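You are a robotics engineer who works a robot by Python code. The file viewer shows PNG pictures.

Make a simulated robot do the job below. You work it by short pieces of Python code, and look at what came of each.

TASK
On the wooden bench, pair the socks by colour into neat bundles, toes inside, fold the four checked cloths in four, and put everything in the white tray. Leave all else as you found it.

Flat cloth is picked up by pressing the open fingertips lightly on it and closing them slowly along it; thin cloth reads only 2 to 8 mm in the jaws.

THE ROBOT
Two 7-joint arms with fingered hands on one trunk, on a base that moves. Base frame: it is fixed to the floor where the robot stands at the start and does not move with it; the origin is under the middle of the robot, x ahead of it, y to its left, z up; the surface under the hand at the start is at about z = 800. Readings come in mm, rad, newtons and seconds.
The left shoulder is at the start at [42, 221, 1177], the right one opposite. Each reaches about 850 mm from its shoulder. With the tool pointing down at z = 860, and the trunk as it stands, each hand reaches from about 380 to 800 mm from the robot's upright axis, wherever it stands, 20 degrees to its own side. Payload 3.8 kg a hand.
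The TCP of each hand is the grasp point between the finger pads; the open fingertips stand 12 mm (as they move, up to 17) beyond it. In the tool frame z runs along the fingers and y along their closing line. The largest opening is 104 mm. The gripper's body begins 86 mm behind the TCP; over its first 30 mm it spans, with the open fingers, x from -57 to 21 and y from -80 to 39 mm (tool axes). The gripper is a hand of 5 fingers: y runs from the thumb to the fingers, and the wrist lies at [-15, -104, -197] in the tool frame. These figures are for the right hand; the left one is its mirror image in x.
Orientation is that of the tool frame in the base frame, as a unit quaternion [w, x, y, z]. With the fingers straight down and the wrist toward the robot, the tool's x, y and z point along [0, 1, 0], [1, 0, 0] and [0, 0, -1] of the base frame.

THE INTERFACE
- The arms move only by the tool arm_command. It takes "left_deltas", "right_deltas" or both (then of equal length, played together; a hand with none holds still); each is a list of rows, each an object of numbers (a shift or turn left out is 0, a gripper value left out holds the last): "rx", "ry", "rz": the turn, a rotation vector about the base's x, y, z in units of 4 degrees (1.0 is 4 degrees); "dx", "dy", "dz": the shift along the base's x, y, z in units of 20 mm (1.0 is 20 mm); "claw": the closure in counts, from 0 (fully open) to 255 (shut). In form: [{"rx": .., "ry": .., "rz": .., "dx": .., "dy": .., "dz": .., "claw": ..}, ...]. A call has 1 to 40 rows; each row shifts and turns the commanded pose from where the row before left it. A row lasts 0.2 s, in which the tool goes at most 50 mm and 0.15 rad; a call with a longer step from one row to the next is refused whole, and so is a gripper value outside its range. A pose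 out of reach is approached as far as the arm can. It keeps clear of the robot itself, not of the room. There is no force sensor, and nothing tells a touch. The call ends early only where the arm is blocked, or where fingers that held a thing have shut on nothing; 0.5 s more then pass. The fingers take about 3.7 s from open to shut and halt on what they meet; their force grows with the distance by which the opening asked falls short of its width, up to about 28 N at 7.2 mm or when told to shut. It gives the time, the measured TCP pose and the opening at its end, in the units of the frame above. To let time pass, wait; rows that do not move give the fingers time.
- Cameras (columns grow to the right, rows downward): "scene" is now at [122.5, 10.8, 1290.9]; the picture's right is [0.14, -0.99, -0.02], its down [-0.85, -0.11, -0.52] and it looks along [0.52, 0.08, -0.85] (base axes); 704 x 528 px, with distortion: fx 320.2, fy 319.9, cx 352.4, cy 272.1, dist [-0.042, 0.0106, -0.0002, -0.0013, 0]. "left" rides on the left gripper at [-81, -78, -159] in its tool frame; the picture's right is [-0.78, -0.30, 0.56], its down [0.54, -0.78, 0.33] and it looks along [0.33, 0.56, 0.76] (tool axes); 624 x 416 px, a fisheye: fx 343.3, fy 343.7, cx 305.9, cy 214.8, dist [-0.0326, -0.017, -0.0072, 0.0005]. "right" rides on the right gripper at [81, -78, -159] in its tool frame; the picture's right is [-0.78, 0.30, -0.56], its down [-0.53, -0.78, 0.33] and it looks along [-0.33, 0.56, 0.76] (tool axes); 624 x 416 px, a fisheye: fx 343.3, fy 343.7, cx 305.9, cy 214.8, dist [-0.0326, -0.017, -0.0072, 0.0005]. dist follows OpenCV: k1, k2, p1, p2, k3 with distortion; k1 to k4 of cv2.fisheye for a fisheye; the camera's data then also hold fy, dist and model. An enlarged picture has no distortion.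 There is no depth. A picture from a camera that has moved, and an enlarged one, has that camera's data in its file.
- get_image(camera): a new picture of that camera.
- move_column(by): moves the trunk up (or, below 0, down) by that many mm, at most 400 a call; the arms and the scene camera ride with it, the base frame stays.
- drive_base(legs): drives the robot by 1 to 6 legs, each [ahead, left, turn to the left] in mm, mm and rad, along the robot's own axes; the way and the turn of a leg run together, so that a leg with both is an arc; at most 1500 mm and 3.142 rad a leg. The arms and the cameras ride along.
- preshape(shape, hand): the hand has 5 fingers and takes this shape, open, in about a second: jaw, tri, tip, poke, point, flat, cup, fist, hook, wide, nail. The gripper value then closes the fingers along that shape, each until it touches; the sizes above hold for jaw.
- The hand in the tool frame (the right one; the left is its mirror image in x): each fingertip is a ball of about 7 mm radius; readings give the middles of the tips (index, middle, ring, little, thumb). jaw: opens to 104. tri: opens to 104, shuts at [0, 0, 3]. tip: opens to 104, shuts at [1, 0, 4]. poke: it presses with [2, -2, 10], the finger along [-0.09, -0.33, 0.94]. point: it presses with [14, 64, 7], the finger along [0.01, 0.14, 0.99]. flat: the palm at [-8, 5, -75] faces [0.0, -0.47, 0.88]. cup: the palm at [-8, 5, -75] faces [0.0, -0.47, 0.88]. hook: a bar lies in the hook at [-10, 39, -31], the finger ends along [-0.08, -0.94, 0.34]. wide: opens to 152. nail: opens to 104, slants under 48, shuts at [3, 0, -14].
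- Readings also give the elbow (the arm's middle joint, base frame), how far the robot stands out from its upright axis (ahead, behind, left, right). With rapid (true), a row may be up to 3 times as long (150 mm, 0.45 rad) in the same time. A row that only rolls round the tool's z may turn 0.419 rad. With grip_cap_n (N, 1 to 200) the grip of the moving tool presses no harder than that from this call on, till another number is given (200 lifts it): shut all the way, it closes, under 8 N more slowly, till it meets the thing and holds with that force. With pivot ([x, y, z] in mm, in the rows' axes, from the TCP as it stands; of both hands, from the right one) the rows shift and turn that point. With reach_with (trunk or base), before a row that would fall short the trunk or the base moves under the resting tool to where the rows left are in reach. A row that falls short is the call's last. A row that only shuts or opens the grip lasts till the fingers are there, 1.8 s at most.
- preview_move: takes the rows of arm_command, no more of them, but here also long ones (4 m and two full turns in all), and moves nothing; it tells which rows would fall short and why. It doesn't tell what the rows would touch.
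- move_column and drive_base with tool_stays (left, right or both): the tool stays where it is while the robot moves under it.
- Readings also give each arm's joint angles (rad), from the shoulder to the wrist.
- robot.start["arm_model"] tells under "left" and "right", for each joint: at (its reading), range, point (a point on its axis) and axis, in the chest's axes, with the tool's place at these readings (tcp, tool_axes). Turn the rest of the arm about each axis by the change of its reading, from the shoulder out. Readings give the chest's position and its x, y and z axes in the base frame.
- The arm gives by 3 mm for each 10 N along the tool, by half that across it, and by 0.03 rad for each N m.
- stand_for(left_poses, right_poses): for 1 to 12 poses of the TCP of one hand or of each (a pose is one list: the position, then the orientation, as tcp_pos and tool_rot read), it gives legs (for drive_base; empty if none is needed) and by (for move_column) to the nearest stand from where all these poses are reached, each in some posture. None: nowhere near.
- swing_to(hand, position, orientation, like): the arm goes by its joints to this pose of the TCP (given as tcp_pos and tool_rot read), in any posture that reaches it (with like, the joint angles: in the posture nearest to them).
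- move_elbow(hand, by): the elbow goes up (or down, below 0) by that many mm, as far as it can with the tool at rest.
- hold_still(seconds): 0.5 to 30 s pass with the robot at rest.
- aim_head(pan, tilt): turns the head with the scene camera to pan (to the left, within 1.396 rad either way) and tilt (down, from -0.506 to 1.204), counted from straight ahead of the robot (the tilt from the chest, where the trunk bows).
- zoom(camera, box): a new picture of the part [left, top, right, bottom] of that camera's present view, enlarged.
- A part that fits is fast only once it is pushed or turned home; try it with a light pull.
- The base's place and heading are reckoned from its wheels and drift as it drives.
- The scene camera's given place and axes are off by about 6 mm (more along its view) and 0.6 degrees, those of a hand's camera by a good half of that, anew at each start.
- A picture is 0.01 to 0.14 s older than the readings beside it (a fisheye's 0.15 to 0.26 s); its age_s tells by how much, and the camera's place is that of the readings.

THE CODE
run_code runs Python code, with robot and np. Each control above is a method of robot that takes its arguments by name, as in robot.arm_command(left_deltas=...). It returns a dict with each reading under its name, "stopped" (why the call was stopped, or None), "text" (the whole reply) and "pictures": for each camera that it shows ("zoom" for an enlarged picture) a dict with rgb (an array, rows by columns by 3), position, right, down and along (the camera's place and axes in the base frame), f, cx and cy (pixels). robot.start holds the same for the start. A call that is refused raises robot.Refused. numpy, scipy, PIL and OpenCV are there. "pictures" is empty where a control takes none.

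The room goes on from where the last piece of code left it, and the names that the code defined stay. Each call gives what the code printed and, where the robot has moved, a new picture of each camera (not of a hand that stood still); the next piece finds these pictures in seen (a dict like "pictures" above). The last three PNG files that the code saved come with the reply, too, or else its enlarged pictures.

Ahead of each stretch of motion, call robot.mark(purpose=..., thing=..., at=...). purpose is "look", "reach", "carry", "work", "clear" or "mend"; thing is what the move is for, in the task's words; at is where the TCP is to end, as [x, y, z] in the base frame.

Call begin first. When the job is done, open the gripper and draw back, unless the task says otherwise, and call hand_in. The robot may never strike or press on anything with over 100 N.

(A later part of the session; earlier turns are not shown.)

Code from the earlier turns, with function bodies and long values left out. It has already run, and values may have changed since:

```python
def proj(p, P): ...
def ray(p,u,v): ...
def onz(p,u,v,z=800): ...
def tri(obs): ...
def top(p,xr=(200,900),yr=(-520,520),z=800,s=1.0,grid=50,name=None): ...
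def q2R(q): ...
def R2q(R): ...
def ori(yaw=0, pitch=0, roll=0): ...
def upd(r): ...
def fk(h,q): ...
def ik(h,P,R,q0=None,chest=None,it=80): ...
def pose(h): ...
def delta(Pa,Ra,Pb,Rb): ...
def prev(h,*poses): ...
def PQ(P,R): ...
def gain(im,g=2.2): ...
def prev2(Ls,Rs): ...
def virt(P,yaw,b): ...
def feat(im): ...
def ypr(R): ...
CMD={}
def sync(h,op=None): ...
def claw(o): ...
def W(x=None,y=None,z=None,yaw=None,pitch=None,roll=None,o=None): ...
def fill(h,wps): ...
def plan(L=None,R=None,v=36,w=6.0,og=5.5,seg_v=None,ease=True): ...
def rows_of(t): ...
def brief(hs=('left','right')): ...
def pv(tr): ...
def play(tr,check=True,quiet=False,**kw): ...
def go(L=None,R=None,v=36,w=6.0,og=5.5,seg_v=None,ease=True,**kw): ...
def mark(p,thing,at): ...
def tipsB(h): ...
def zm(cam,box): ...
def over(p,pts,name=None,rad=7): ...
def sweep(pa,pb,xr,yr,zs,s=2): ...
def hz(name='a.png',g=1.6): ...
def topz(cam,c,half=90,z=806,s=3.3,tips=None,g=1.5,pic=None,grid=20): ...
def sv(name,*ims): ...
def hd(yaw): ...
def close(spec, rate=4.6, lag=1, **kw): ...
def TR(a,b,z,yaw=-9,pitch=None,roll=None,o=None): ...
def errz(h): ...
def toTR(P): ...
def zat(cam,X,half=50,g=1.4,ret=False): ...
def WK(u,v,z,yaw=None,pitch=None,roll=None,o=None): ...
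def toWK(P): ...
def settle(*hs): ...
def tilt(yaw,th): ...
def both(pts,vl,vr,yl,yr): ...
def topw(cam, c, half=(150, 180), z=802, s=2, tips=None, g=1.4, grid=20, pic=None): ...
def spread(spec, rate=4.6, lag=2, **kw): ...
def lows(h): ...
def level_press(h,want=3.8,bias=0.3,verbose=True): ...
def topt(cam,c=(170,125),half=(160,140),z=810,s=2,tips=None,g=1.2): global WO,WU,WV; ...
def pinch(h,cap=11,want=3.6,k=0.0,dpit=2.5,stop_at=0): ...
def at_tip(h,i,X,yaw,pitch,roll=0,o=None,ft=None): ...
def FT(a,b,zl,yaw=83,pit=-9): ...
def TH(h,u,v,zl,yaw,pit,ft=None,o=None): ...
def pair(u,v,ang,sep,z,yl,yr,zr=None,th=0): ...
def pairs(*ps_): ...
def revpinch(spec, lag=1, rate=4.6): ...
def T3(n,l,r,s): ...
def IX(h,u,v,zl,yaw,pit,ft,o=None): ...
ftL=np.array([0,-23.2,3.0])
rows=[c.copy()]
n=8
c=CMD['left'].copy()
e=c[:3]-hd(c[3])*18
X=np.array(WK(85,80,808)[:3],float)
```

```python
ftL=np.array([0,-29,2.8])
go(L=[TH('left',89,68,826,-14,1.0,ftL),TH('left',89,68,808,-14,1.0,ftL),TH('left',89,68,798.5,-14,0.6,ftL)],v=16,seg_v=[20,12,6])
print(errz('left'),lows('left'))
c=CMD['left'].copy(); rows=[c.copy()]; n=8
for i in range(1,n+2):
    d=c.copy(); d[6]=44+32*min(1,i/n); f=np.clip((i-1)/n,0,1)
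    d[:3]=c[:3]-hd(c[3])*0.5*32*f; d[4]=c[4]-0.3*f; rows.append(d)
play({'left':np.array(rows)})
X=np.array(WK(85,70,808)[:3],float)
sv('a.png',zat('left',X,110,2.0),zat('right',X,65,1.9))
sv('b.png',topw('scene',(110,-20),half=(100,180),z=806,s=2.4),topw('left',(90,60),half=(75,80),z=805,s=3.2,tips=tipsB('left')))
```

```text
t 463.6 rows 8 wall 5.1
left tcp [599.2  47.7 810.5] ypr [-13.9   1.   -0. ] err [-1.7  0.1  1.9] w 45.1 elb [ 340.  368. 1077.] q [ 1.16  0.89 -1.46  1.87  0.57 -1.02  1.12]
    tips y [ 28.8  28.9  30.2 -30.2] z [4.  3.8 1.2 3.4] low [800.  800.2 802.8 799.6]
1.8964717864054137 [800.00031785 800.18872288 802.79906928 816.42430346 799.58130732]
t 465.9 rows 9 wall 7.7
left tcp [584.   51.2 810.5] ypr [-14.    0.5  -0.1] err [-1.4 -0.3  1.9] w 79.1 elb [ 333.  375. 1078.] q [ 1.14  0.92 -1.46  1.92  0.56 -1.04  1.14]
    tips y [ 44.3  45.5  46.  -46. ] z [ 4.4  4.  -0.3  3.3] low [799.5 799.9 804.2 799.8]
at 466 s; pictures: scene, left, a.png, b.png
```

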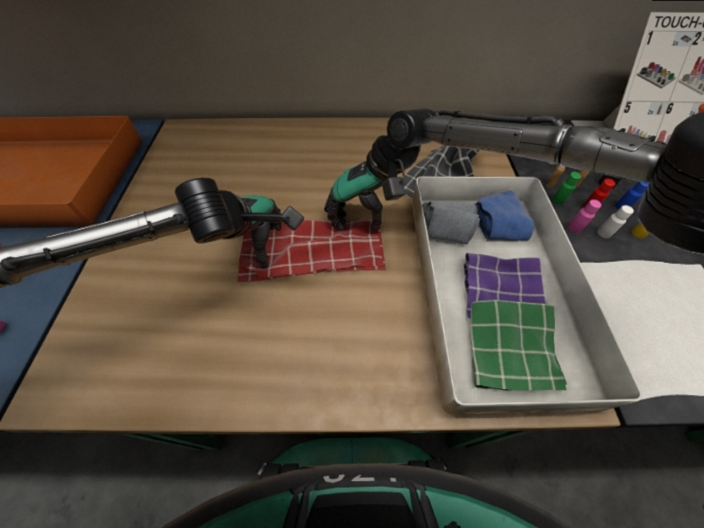

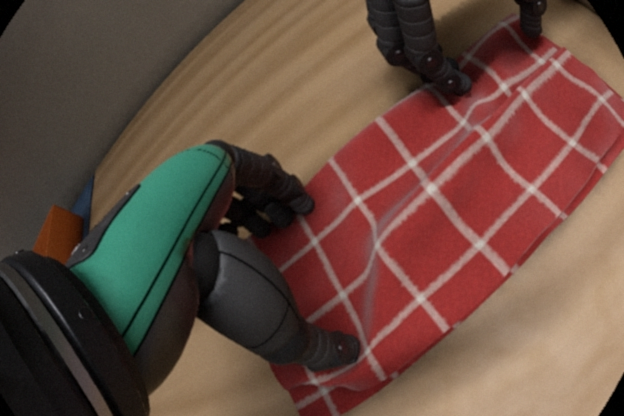

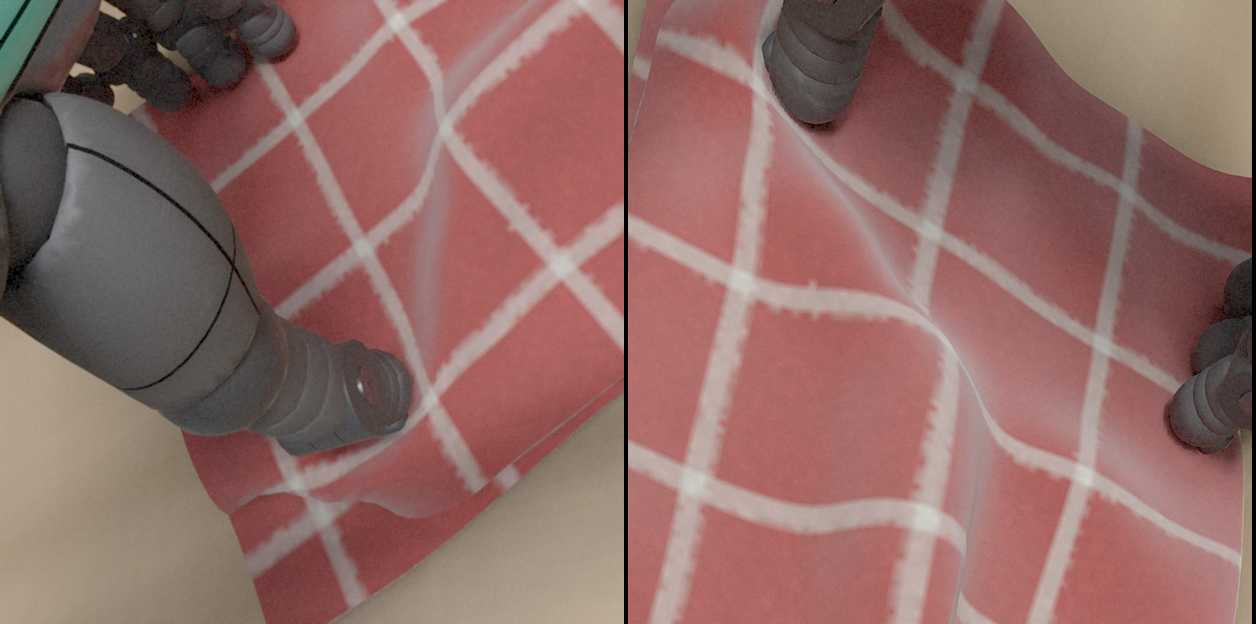

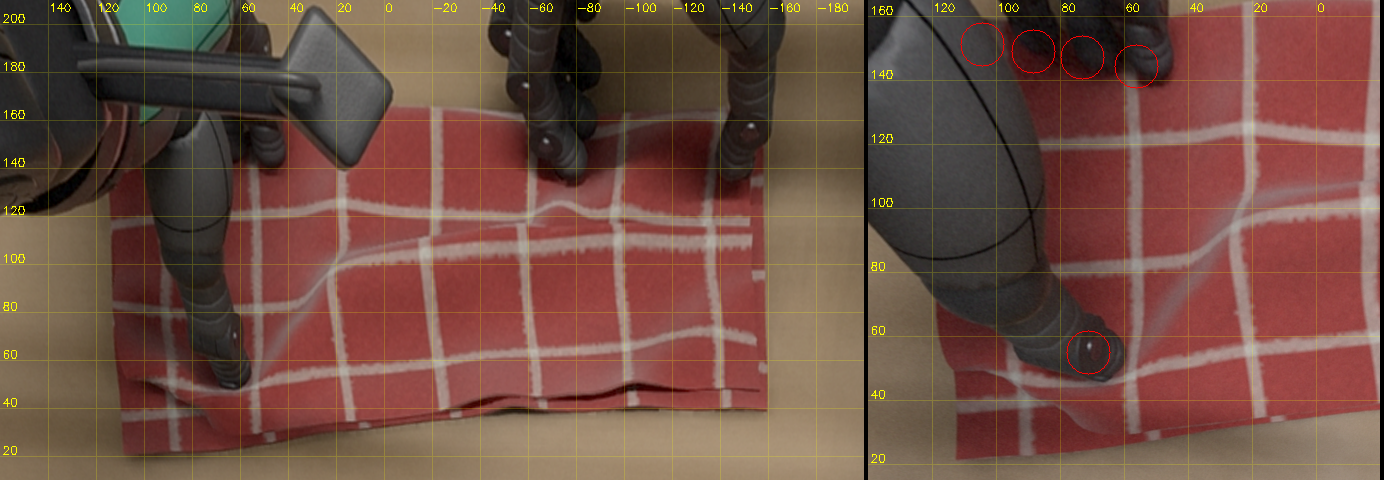

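```python
cl=CMD['left']; cr=CMD['right']; ftR=np.array([0,-27,3.1])
mark('work','red cloth',WK(110,-100,812))
go(L=[W(z=cl[2]+30),WK(85,150,885,-35,2,0,60),WK(70,215,900,-50,2,0,44)],R=[W(z=cr[2]+25),TH('right',88,-112,842,35,-2,ftR,42),TH('right',83,-106,824,8,0.8,ftR,38)],v=22)
go(R=[TH('right',83,-106,810,8,0.8,ftR),TH('right',83,-106,800.5,8,0.8,ftR)],v=8,quiet=True)
print(errz('right'),lows('right'),[toWK(t).round(0) for t in tipsB('right')])
sv('a.png',topw('right',(100,-70),half=(90,110),z=806,s=3.2,tips=tipsB('right')))
sv('b.png',topw('left',(90,50),half=(80,90),z=805,s=3.2),zat('left',np.array(WK(45,95,808)[:3],float),45,2.0))
```

```text
t 469.2 rows 13 wall 4.9
left tcp [574.1 203.  901.5] ypr [-49.9   2.2   0. ] err [-0.8  0.2  1.5] w 44.0 elb [ 234.  461. 1156.] q [ 1.28  1.44 -1.37  1.92  1.69 -0.74 -0.37]
    tips y [ 28.8  28.9  29.9 -29.5] z [4.5 3.8 0.1 2.8] low [891.1 891.8 895.6 890.6]
right tcp [ 568.8 -112.6  834.5] ypr [ 7.9  0.9 -0.1] err [0.1 0.4 0. ] w 38.1 elb [ 315. -408. 1154.] q [ 1.64  0.52 -1.94  1.79  0.74 -0.94  1.37]
    tips y [ 25.7  25.1  26.3 -25.9] z [ 4.5  4.3 -0.1  2.6] low [823.4 823.6 828.1 824.5]
2.8233233064141814 [802.68173331 802.91644106 807.37613547 818.76027956 803.80030607] [array([132., -85.]), array([ 136., -102.]), array([ 142., -118.]), array([ 149., -131.]), array([  84., -105.])]
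at 470 s; pictures: scene, right, left, a.png, b.png
```

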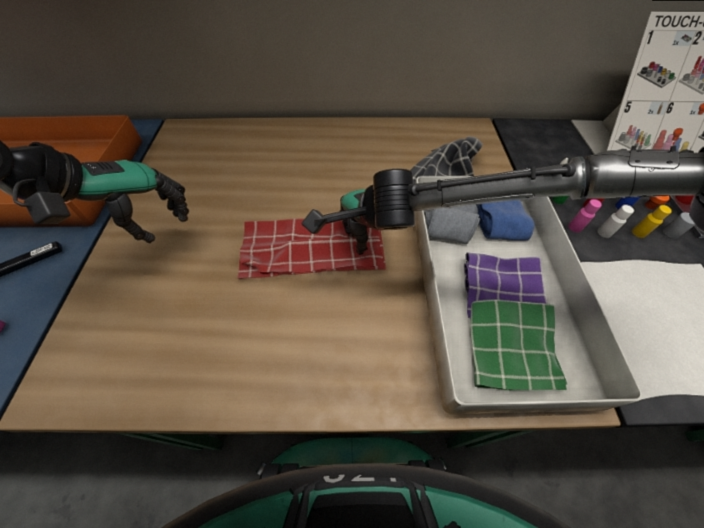

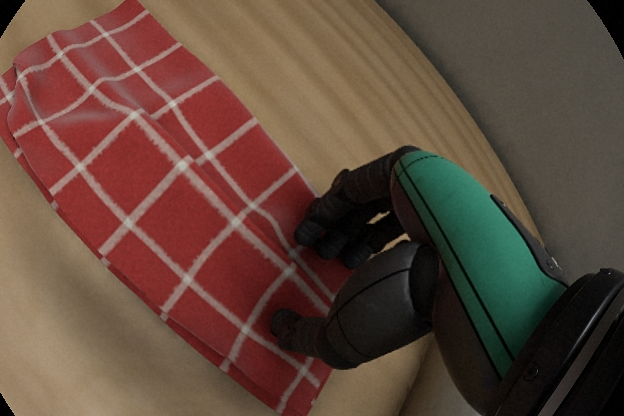

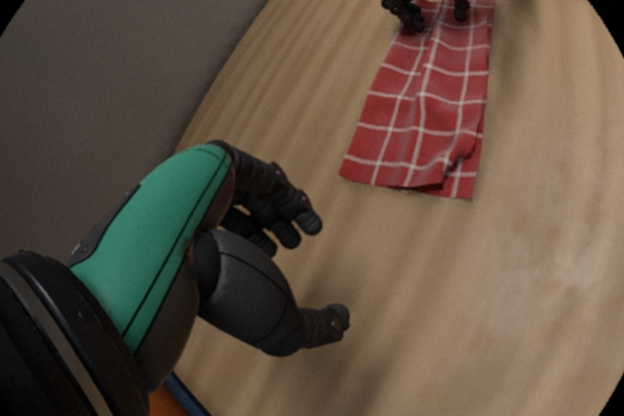

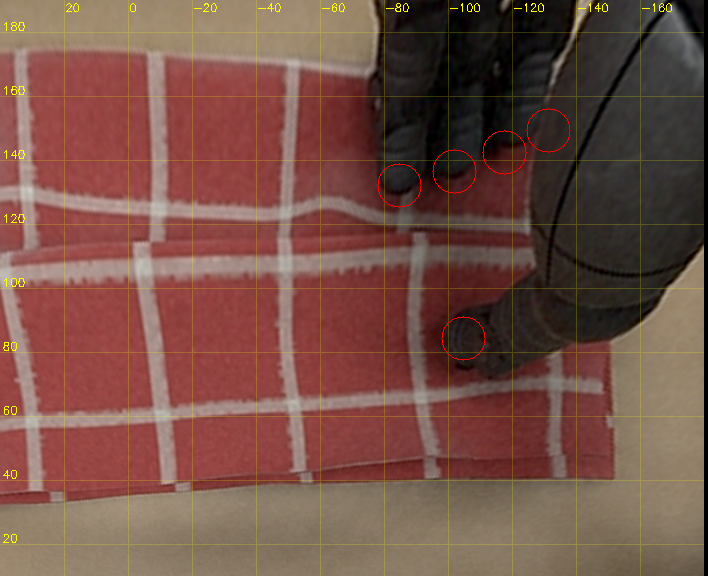

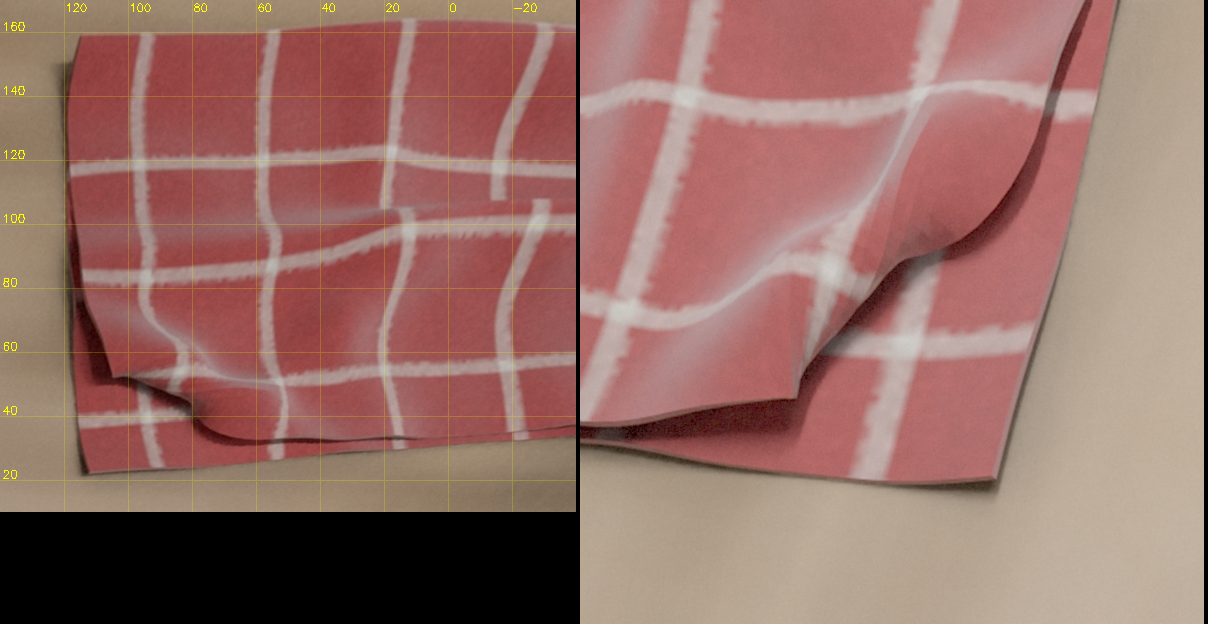

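```python
c=CMD['right'].copy(); rows=[c.copy()]; n=7
for i in range(1,n+2):
    d=c.copy(); d[6]=38+30*min(1,i/n); f=np.clip((i-1)/n,0,1)
    d[:3]=c[:3]+hd(c[3])*0.5*30*0.5*f; d[4]=c[4]+0.4*min(1,i/2); rows.append(d)
play({'right':np.array(rows)})
c=CMD['right']
go(R=[W(z=c[2]+25),WK(100,-60,860,45,0.8,0,64),WK(92,-22,848,78,0.8,0,64)],v=22)
sv('a.png',topw('right',(100,-20),half=(90,160),z=806,s=2.6,tips=tipsB('right')))
sv('b.png',topw('scene',(110,-20),half=(100,180),z=804,s=2.4),zat('left',np.array(WK(45,95,808)[:3],float),45,2.0))
```

```text
t 472.5 rows 8 wall 7.7
right tcp [ 576.4 -111.8  813.1] ypr [ 8.   1.  -0.2] err [0.2 0.2 2.1] w 69.7 elb [ 318. -401. 1140.] q [ 1.59  0.49 -1.94  1.72  0.7  -0.91  1.37]
    tips y [ 37.8  39.2  37.  -45.9] z [4.  4.1 0.6 3.1] low [802.7 802.7 806.2 802.2]
t 475.8 rows 14 wall 4.2
right tcp [563.8 -34.6 848.5] ypr [77.9  1.1 -0.1] err [0.9 0.3 0.5] w 67.2 elb [ 333. -370. 1132.] q [ 1.54  0.38 -1.76  1.38  1.91 -0.75 -0.71]
    tips y [ 39.1  40.2  38.9 -39.4] z [ 4.3  3.8 -0.1  3.5] low [837.9 838.5 842.4 837.3]
at 476 s; pictures: scene, right, a.png, b.png
```

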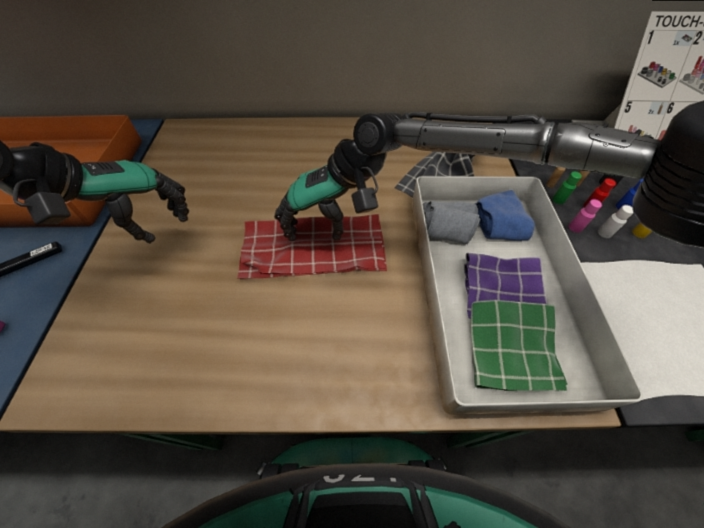

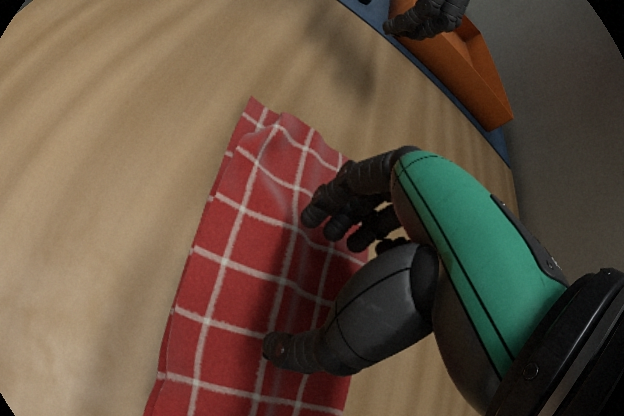

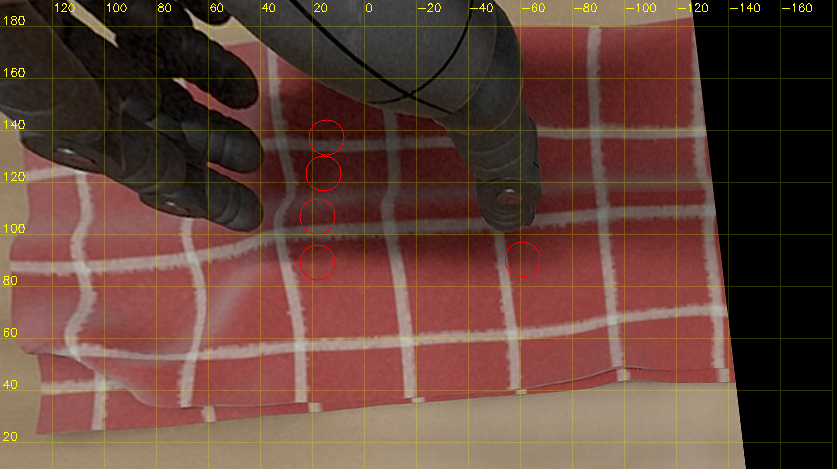

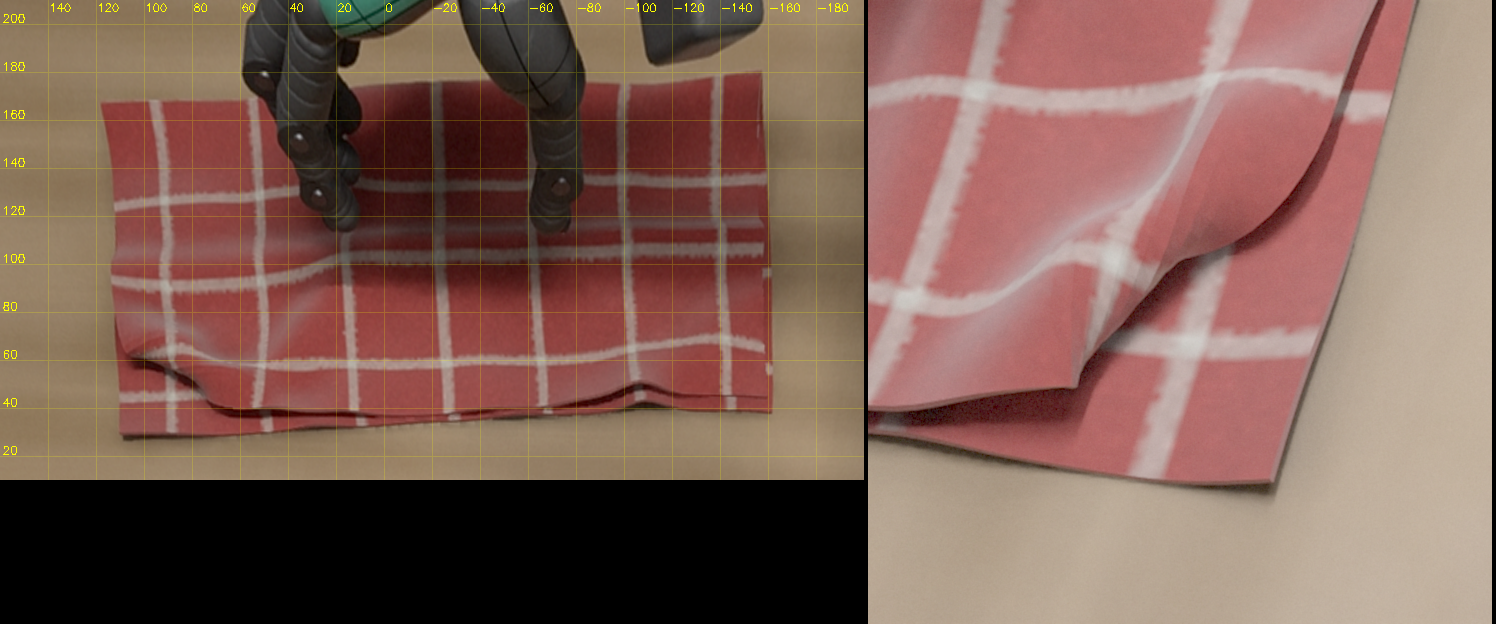

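```python
mark('reach','red cloth',WK(97,-17,810))
go(R=[WK(97,-17,822,84,0.8,0,64),WK(97,-17,809)],v=10)
print(errz('right'),lows('right'))
mark('work','red cloth',WK(97,-17,812))
pinch('right',cap=13,want=4.2,k=0)
sv('a.png',topw('scene',(100,-20),half=(110,170),z=804,s=2.5,tips=tipsB('right')))
sv('b.png',zat('right',tipsB('right')[4],110,1.7),zat('scene',tipsB('right')[4],45,1.6))
```

```text
t 477.2 rows 5 wall 5.1
right tcp [569.9 -31.5 813.8] ypr [83.9  0.6 -0.1] err [ 1.3 -0.8  4.8] w 52.4 elb [ 337. -346. 1107.] q [ 1.46  0.29 -1.74  1.21  1.98 -0.8  -0.94]
    tips y [ 32.2  36.3  34.3 -31.8] z [4.  4.2 0.3 3.5] low [803.1 803.  806.9 803. ]
4.7999999999999545 [803.11652019 802.98238473 806.88635541 819.11018069 802.97881051]
level: dp 0.26 dz 0.6
t 480.7 rows 15 wall 10.5
right tcp [569.8 -29.6 812.5] ypr [84.2  3.8 -0. ] err [1.2 1.1 3.6] w 15.9 elb [ 333. -351. 1098.] q [ 1.42  0.31 -1.7   1.21  2.01 -0.8  -1.  ]
    tips y [13.7 16.  13.3 -3. ] z [ 2.8  2.8  0.2 -0.2] low [803.6 803.8 806.2 805.5]
at 481 s; pictures: scene, right, a.png, b.png
```

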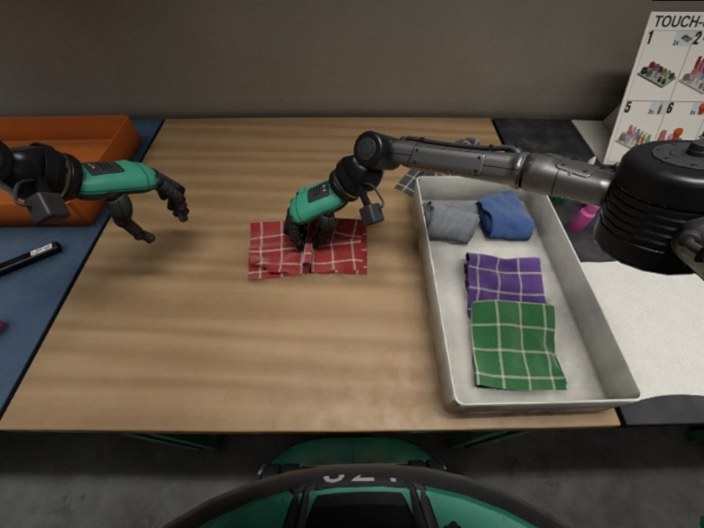

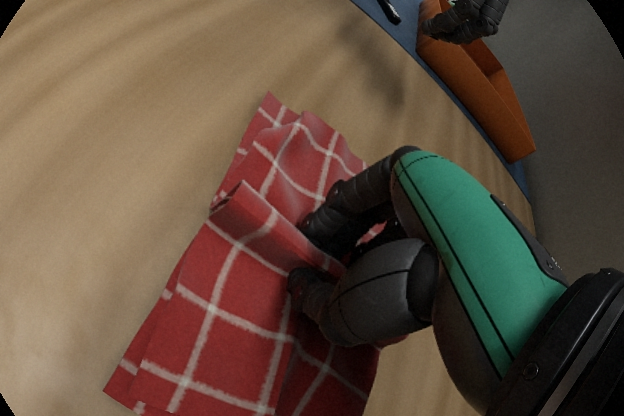

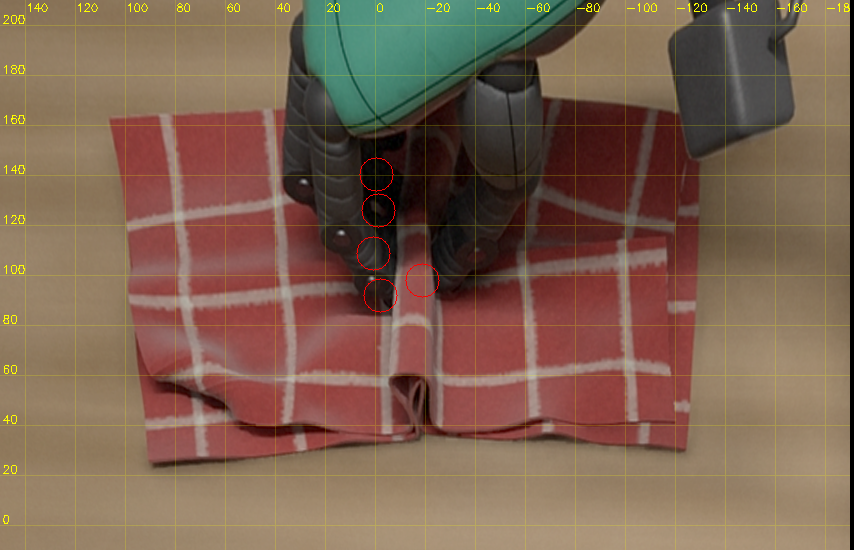

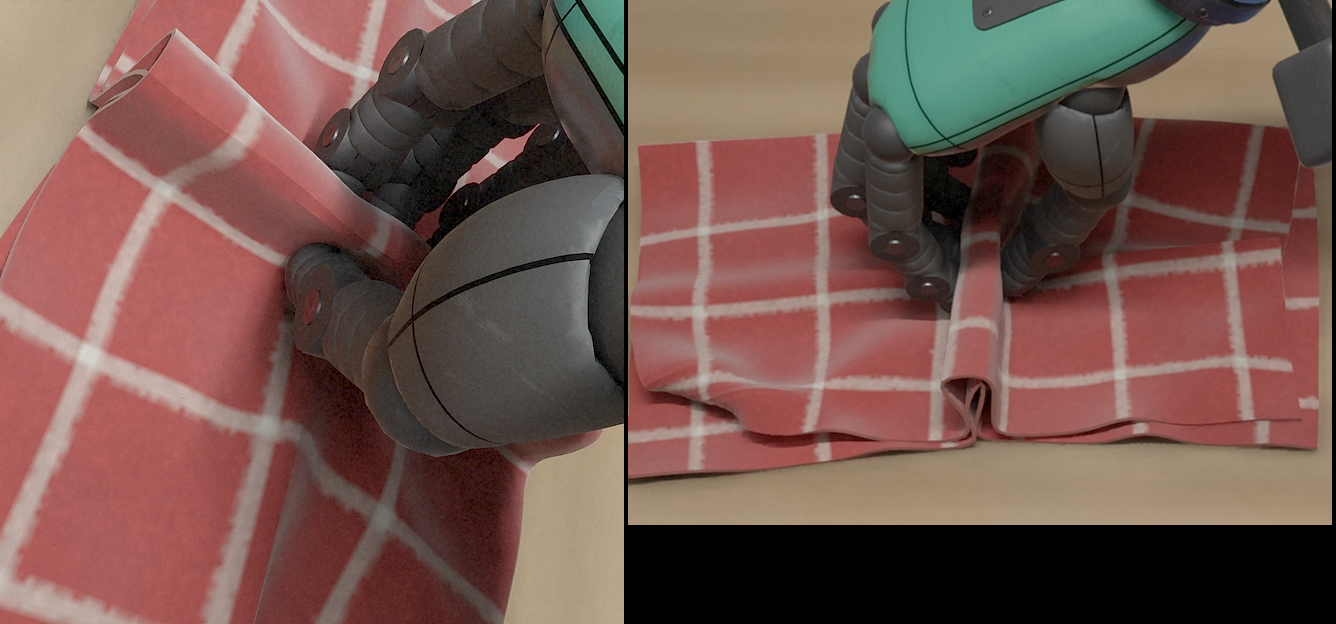

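```python
mark('carry','red cloth',TR(200,190,1000))
go(R=[WK(97,-17,835),WK(97,-17,900),WK(95,-25,970,84,2)],v=16)
T=tipsB('right')[4]
ps=zat('scene',T-[0,0,50],70,ret=True); pr=zat('right',T-[0,0,50],130,ret=True); pl=zat('left',T-[0,0,80],100,ret=True)
sv('a.png',gain(ps['rgb'],1.6),gain(pr['rgb'],1.7))
sv('b.png',gain(pl['rgb'],2.0))
```

```text
t 483.7 rows 12 wall 10.0
right tcp [566.9 -38.8 970.2] ypr [84.3  2.1 -0.1] err [ 1.4 -0.5  0.2] w 14.6 elb [ 332. -379. 1179.] q [ 1.7   0.41 -1.63  1.41  2.04 -0.98 -0.76]
    tips y [12.9 15.6 11.4 -1.9] z [ 3.2  2.9  0.2 -1. ] low [960.5 960.9 963.5 964.1]
at 484 s; pictures: scene, right, a.png, b.png
```

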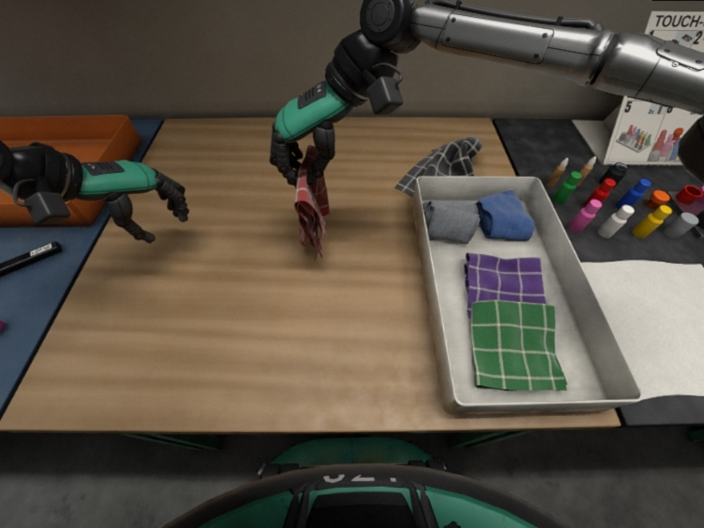

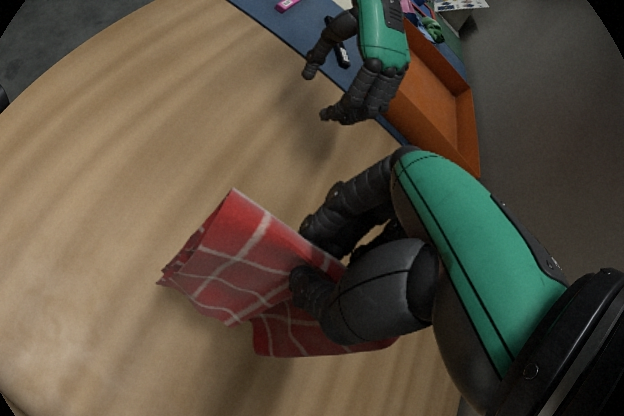

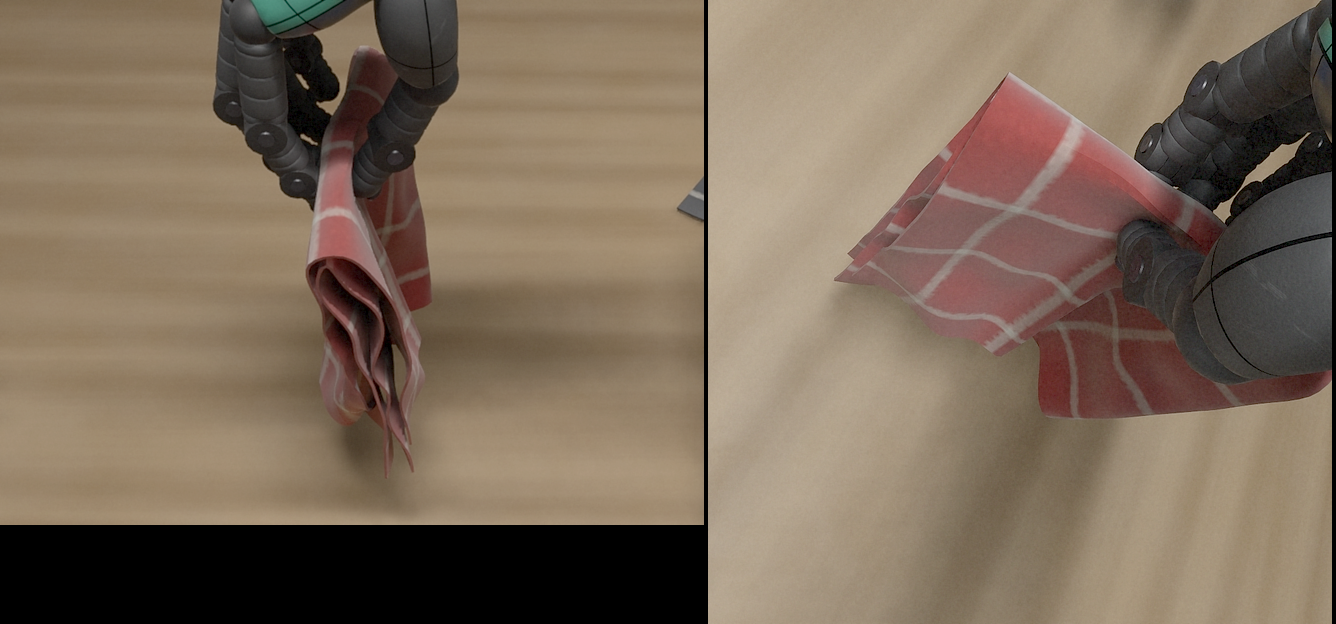

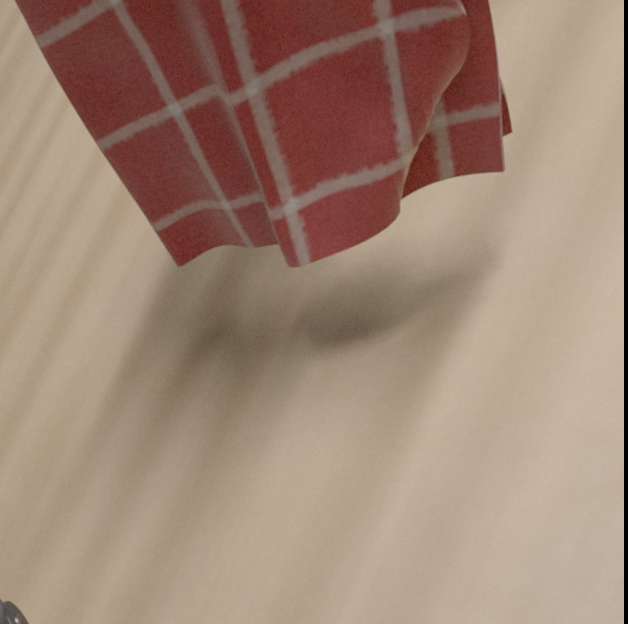

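```python
P,_=pose('right')
for n,a_,b_ in [('near bot',(412,471),(834-708,280)),('far bot',(431,303),(1043-708,413)),('near top',(312,263),(1008-708,73))]:
    X,e=tri([(ps,*a_),(pr,*b_)]); print(n,X.round(0),toWK(X).round(0),(toWK(X)-toWK(P)).round(0),round(X[2]-P[2]),e)
R=[WK(90,-110,1015,86),TR(240,50,1020,89),TR(216,150,1005,91),TR(214,168,968,92)]
print(pv(plan(None,R+[TR(214,165,942,92),TR(214,120,895,90,-8),TR(214,72,852,88,-18)],40)))
```

```text
near bot [505. -51. 850.] [ 37. -47.] [-60. -21.] -120 [1.2 1.2]
far bot [605. -74. 852.] [139. -54.] [ 43. -29.] -118 [1. 1.]
near top [505. -24. 988.] [ 33. -19.] [-64.   6.] 18 [3.9 3.9]
every row is in reach
at 486 s; pictures: scene
```

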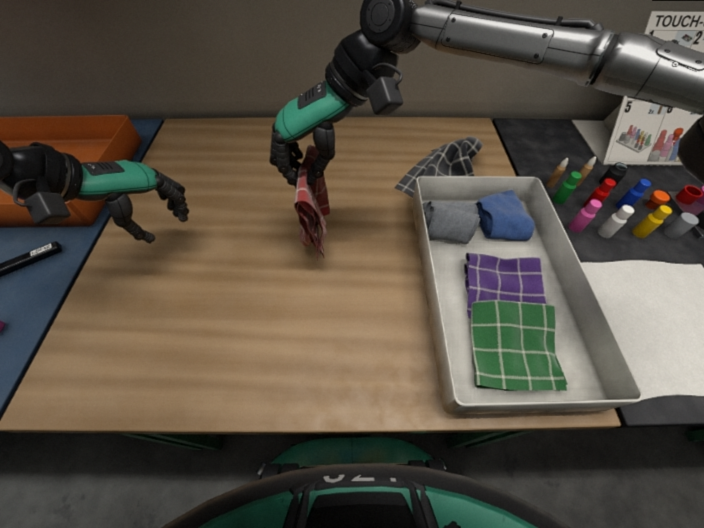

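```python
R=[WK(90,-110,1015,85),TR(235,50,1020,87),TR(214,150,1005,88),TR(212,168,968,88)]
go(R=R,v=26)
T=tipsB('right')[4]
ps=zat('scene',T-[0,0,70],80,ret=True); pr=zat('right',T-[0,0,60],140,ret=True)
sv('a.png',gain(ps['rgb'],1.5),gain(pr['rgb'],1.5))
```

```text
t 490.0 rows 17 wall 14.1
right tcp [ 425.3 -386.5  968. ] ypr [88.2  2.1 -0.1] err [ 0.3 -0.3 -0. ] w 14.6 elb [ 110. -541. 1172.] q [ 1.61  1.39 -1.53  1.75  2.22 -1.39 -1.4 ]
    tips y [12.9 15.6 11.4 -1.9] z [ 3.2  2.9  0.2 -1. ] low [958.3 958.7 961.3 961.9]
at 490 s; pictures: scene, right, a.png
```

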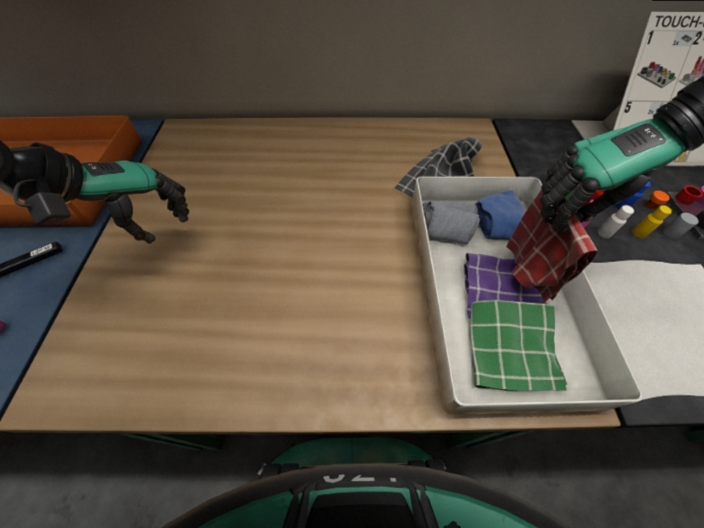

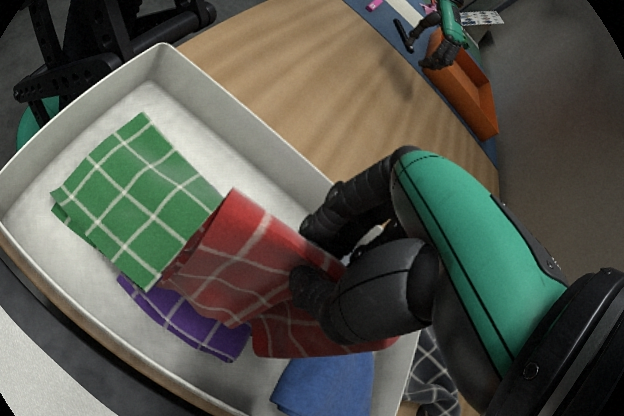

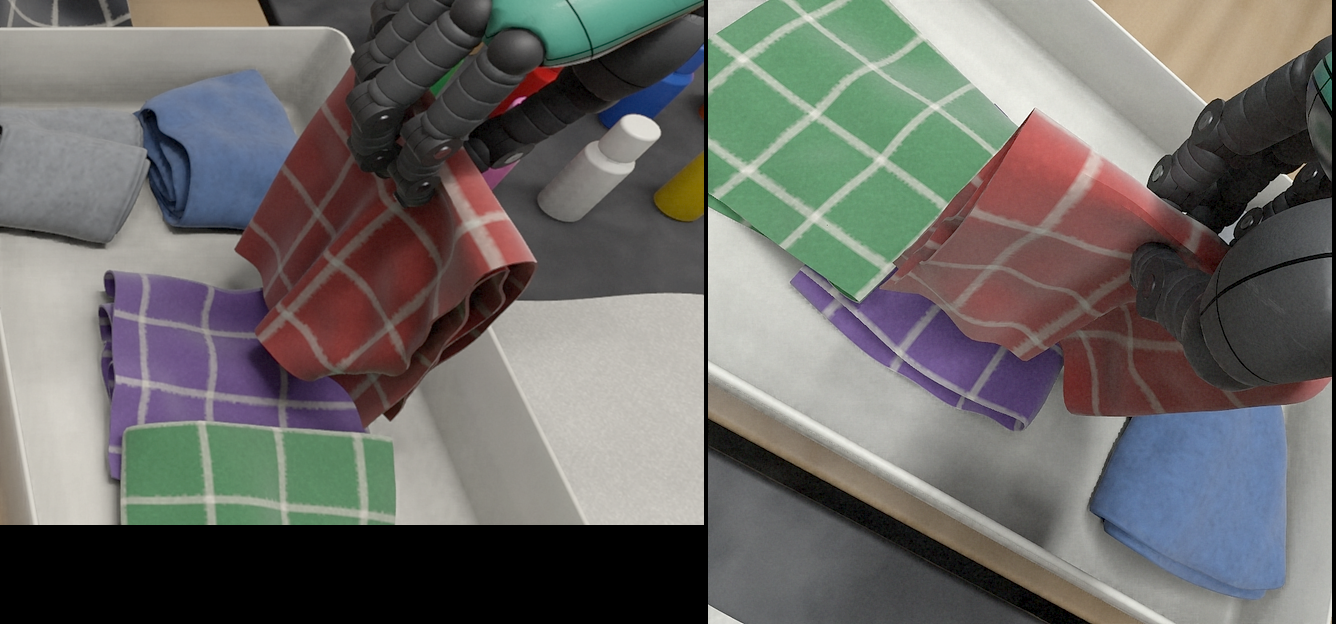

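```python
mark('carry','red cloth',TR(212,72,852))
go(R=[TR(212,160,944,88,1),TR(212,133,912,87,-3),TR(212,100,877,86,-9),TR(212,72,851,85,-15)],v=15,w=3)
T=tipsB('right')[4]
ps=zat('scene',T,70,ret=True); pr=zat('right',T+[0,-30,0],160,ret=True)
sv('a.png',gain(ps['rgb'],1.5),gain(pr['rgb'],1.5))
```

```text
t 493.2 rows 12 wall 15.8
right tcp [ 441.8 -291.4  850.8] ypr [ 84.9 -15.1  -0.2] err [ 1.2  0.  -0.2] w 14.6 elb [ 187. -518. 1157.] q [ 1.59  1.11 -1.78  1.91  1.74 -1.06 -0.92]
    tips y [12.9 15.6 11.4 -1.9] z [ 3.2  2.9  0.2 -1. ] low [837.3 837.  840.7 845.3]
at 493 s; pictures: scene, right, a.png
```

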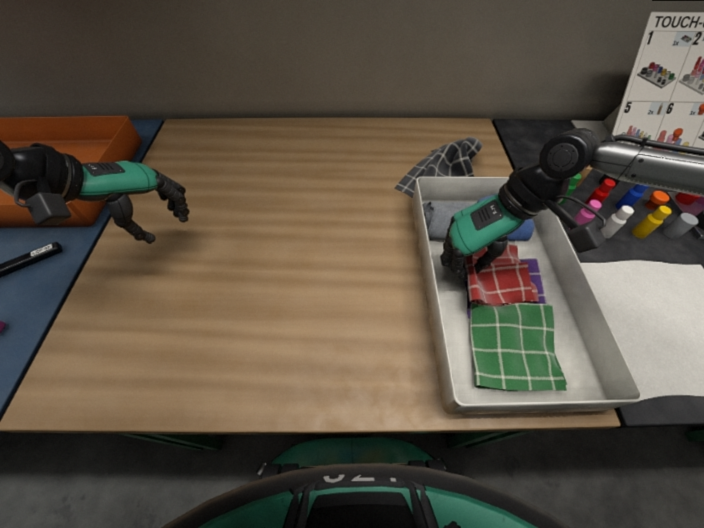

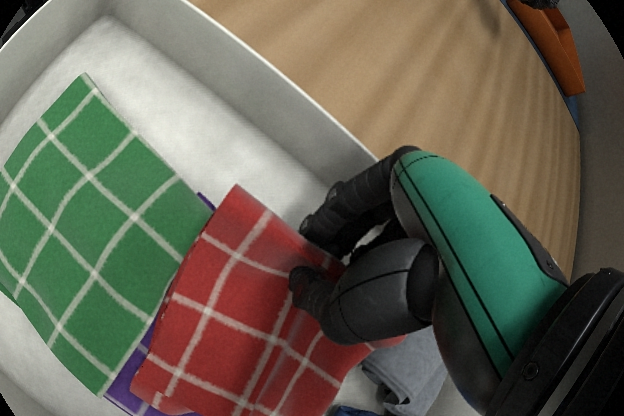

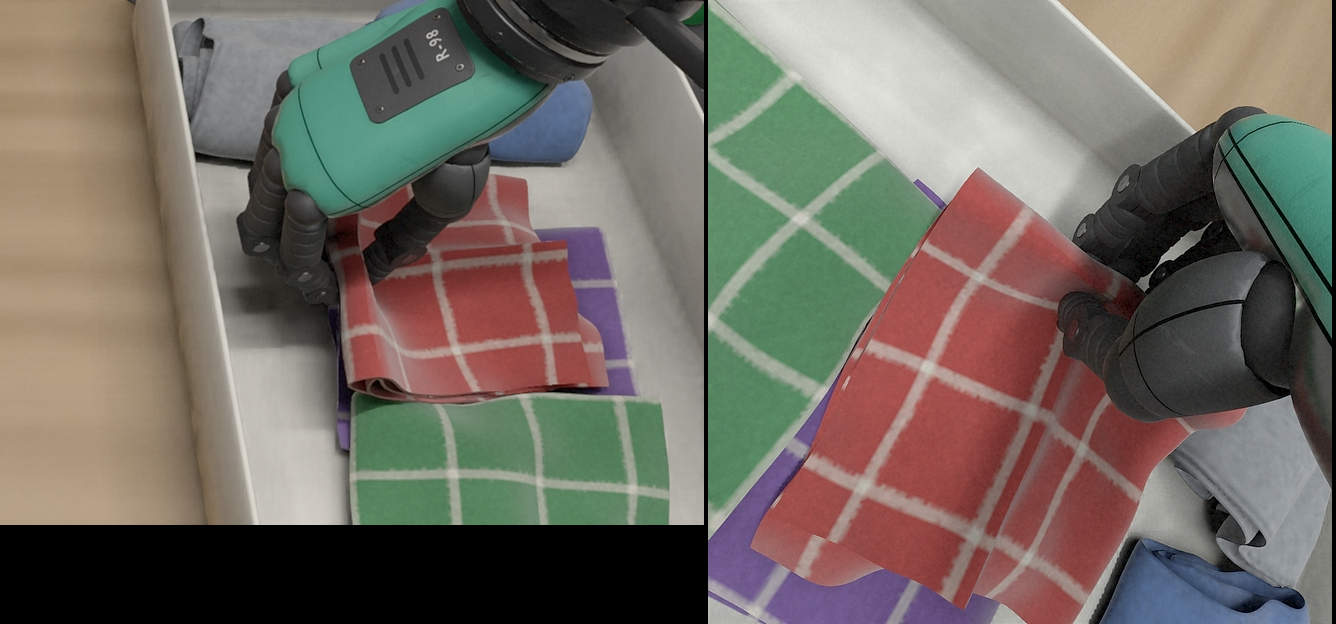

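```python
mark('clear','red cloth',TR(212,70,930))
CMD['right'][6]=12
go(R=[TR(212,69,852,85,-9,0,24),TR(212,61,853,85,-2,0,32)],v=7,og=4.6,ease=False)
go(R=[TR(212,64,895,85,-1),TR(215,100,950,80,0,0,38)],v=22)
X=np.array(TR(205,130,830)[:3],float)
ps=zat('scene',X,70,ret=True); pr=zat('right',X,140,ret=True)
sv('a.png',gain(ps['rgb'],1.5),gain(pr['rgb'],1.5))
```

```text
t 494.7 rows 5 wall 8.7
right tcp [ 443.4 -280.8  852.8] ypr [85.1 -1.9 -0.1] err [ 1.  -0.2 -0.2] w 30.8 elb [ 169. -525. 1147.] q [ 1.49  1.17 -1.7   1.85  1.99 -0.98 -1.17]
    tips y [ 23.1  23.   23.8 -22.9] z [4.1 4.1 1.5 2.8] low [840.9 840.9 843.5 843.8]
t 496.3 rows 6 wall 3.3
right tcp [ 438.9 -319.7  950.4] ypr [79.9  0.1 -0.3] err [-0.1 -0.2  0.4] w 37.0 elb [ 125. -538. 1169.] q [ 1.59  1.33 -1.56  1.91  2.09 -1.16 -1.09]
    tips y [ 26.1  25.8  26.9 -26.1] z [3.7 4.4 1.3 2.6] low [939.7 939.1 942.3 940.7]
at 496 s; pictures: scene, right, a.png
```

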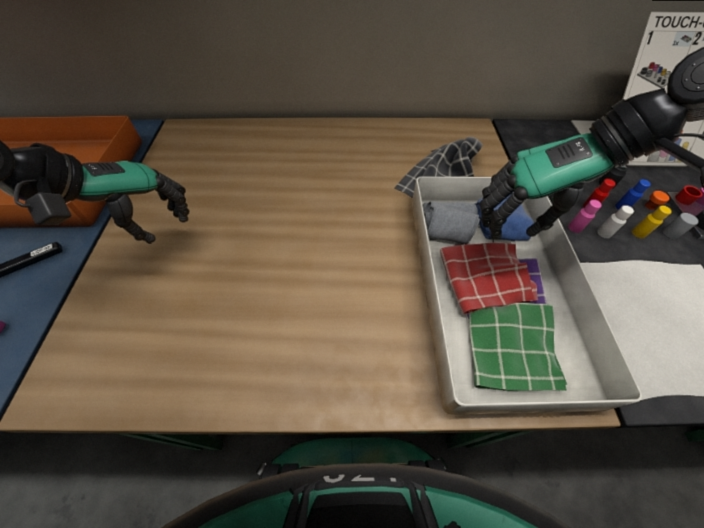

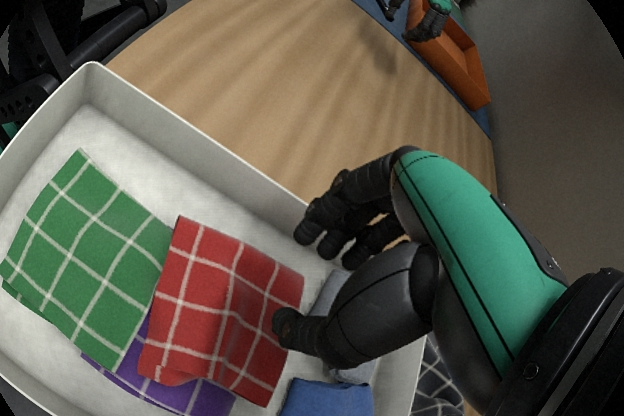

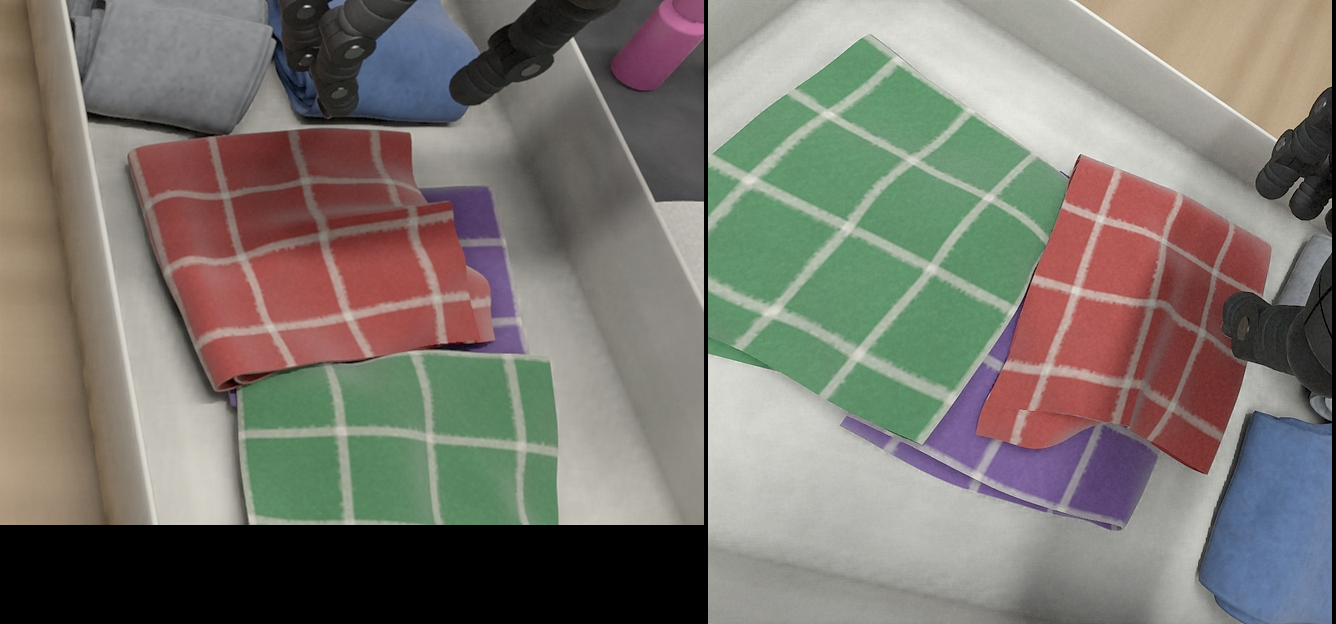

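```python
def M(n,a_,b_):
    X,e=tri([(ps,*a_),(pr,b_[0]-708,b_[1])]); print(n,np.round(toTR(X)),round(X[2]),e.round(1)[0]); return X
M('near-left',(222,388),(1078,158)); M('far-left',(132,152),(1270,245)); M('far-right',(411,134),(1207,473)); M('near-right top',(479,343),(985,406)); M('near-right L3',(493,339),(977,434))
M('x11',(270,326),(1102,218)); M('x12',(346,312),(1076,290)); M('x13',(438,298),(1047,371)); M('x21',(243,260),(1162,242)); M('x22',(323,230),(1150,301)); M('x23',(417,217),(1127,384));M('x31',(226,195),(1215,272)); M('x32',(306,181),(1202,330)); M('x33',(391,180),(1178,400))
M('green nr',(551,357),(922,441)); M('purple fr',(491,187),(1120,530))
sv('a.png',topt('scene'),zat('scene',np.array(TR(160,100,835)[:3],float),36,1.7))
```

```text
near-left [142.  56.] 832 2.6
far-left [277.  40.] 828 3.7
far-right [277. 175.] 841 3.4
near-right top [167. 180.] 824 2.2
near-right L3 [171. 191.] 819 1.7
x11 [170.  82.] 837 2.3
x12 [177. 120.] 833 1.2
x13 [182. 159.] 840 2.1
x21 [206.  77.] 836 2.9
x22 [212. 112.] 849 0.9
x23 [215. 153.] 856 1.9
x31 [244.  78.] 836 3.0
x32 [245. 114.] 845 3.0
x33 [242. 151.] 850 4.0
green nr [150. 198.] 842 2.0
purple fr [246. 207.] 836 2.2
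at 496 s; pictures: a.png
```

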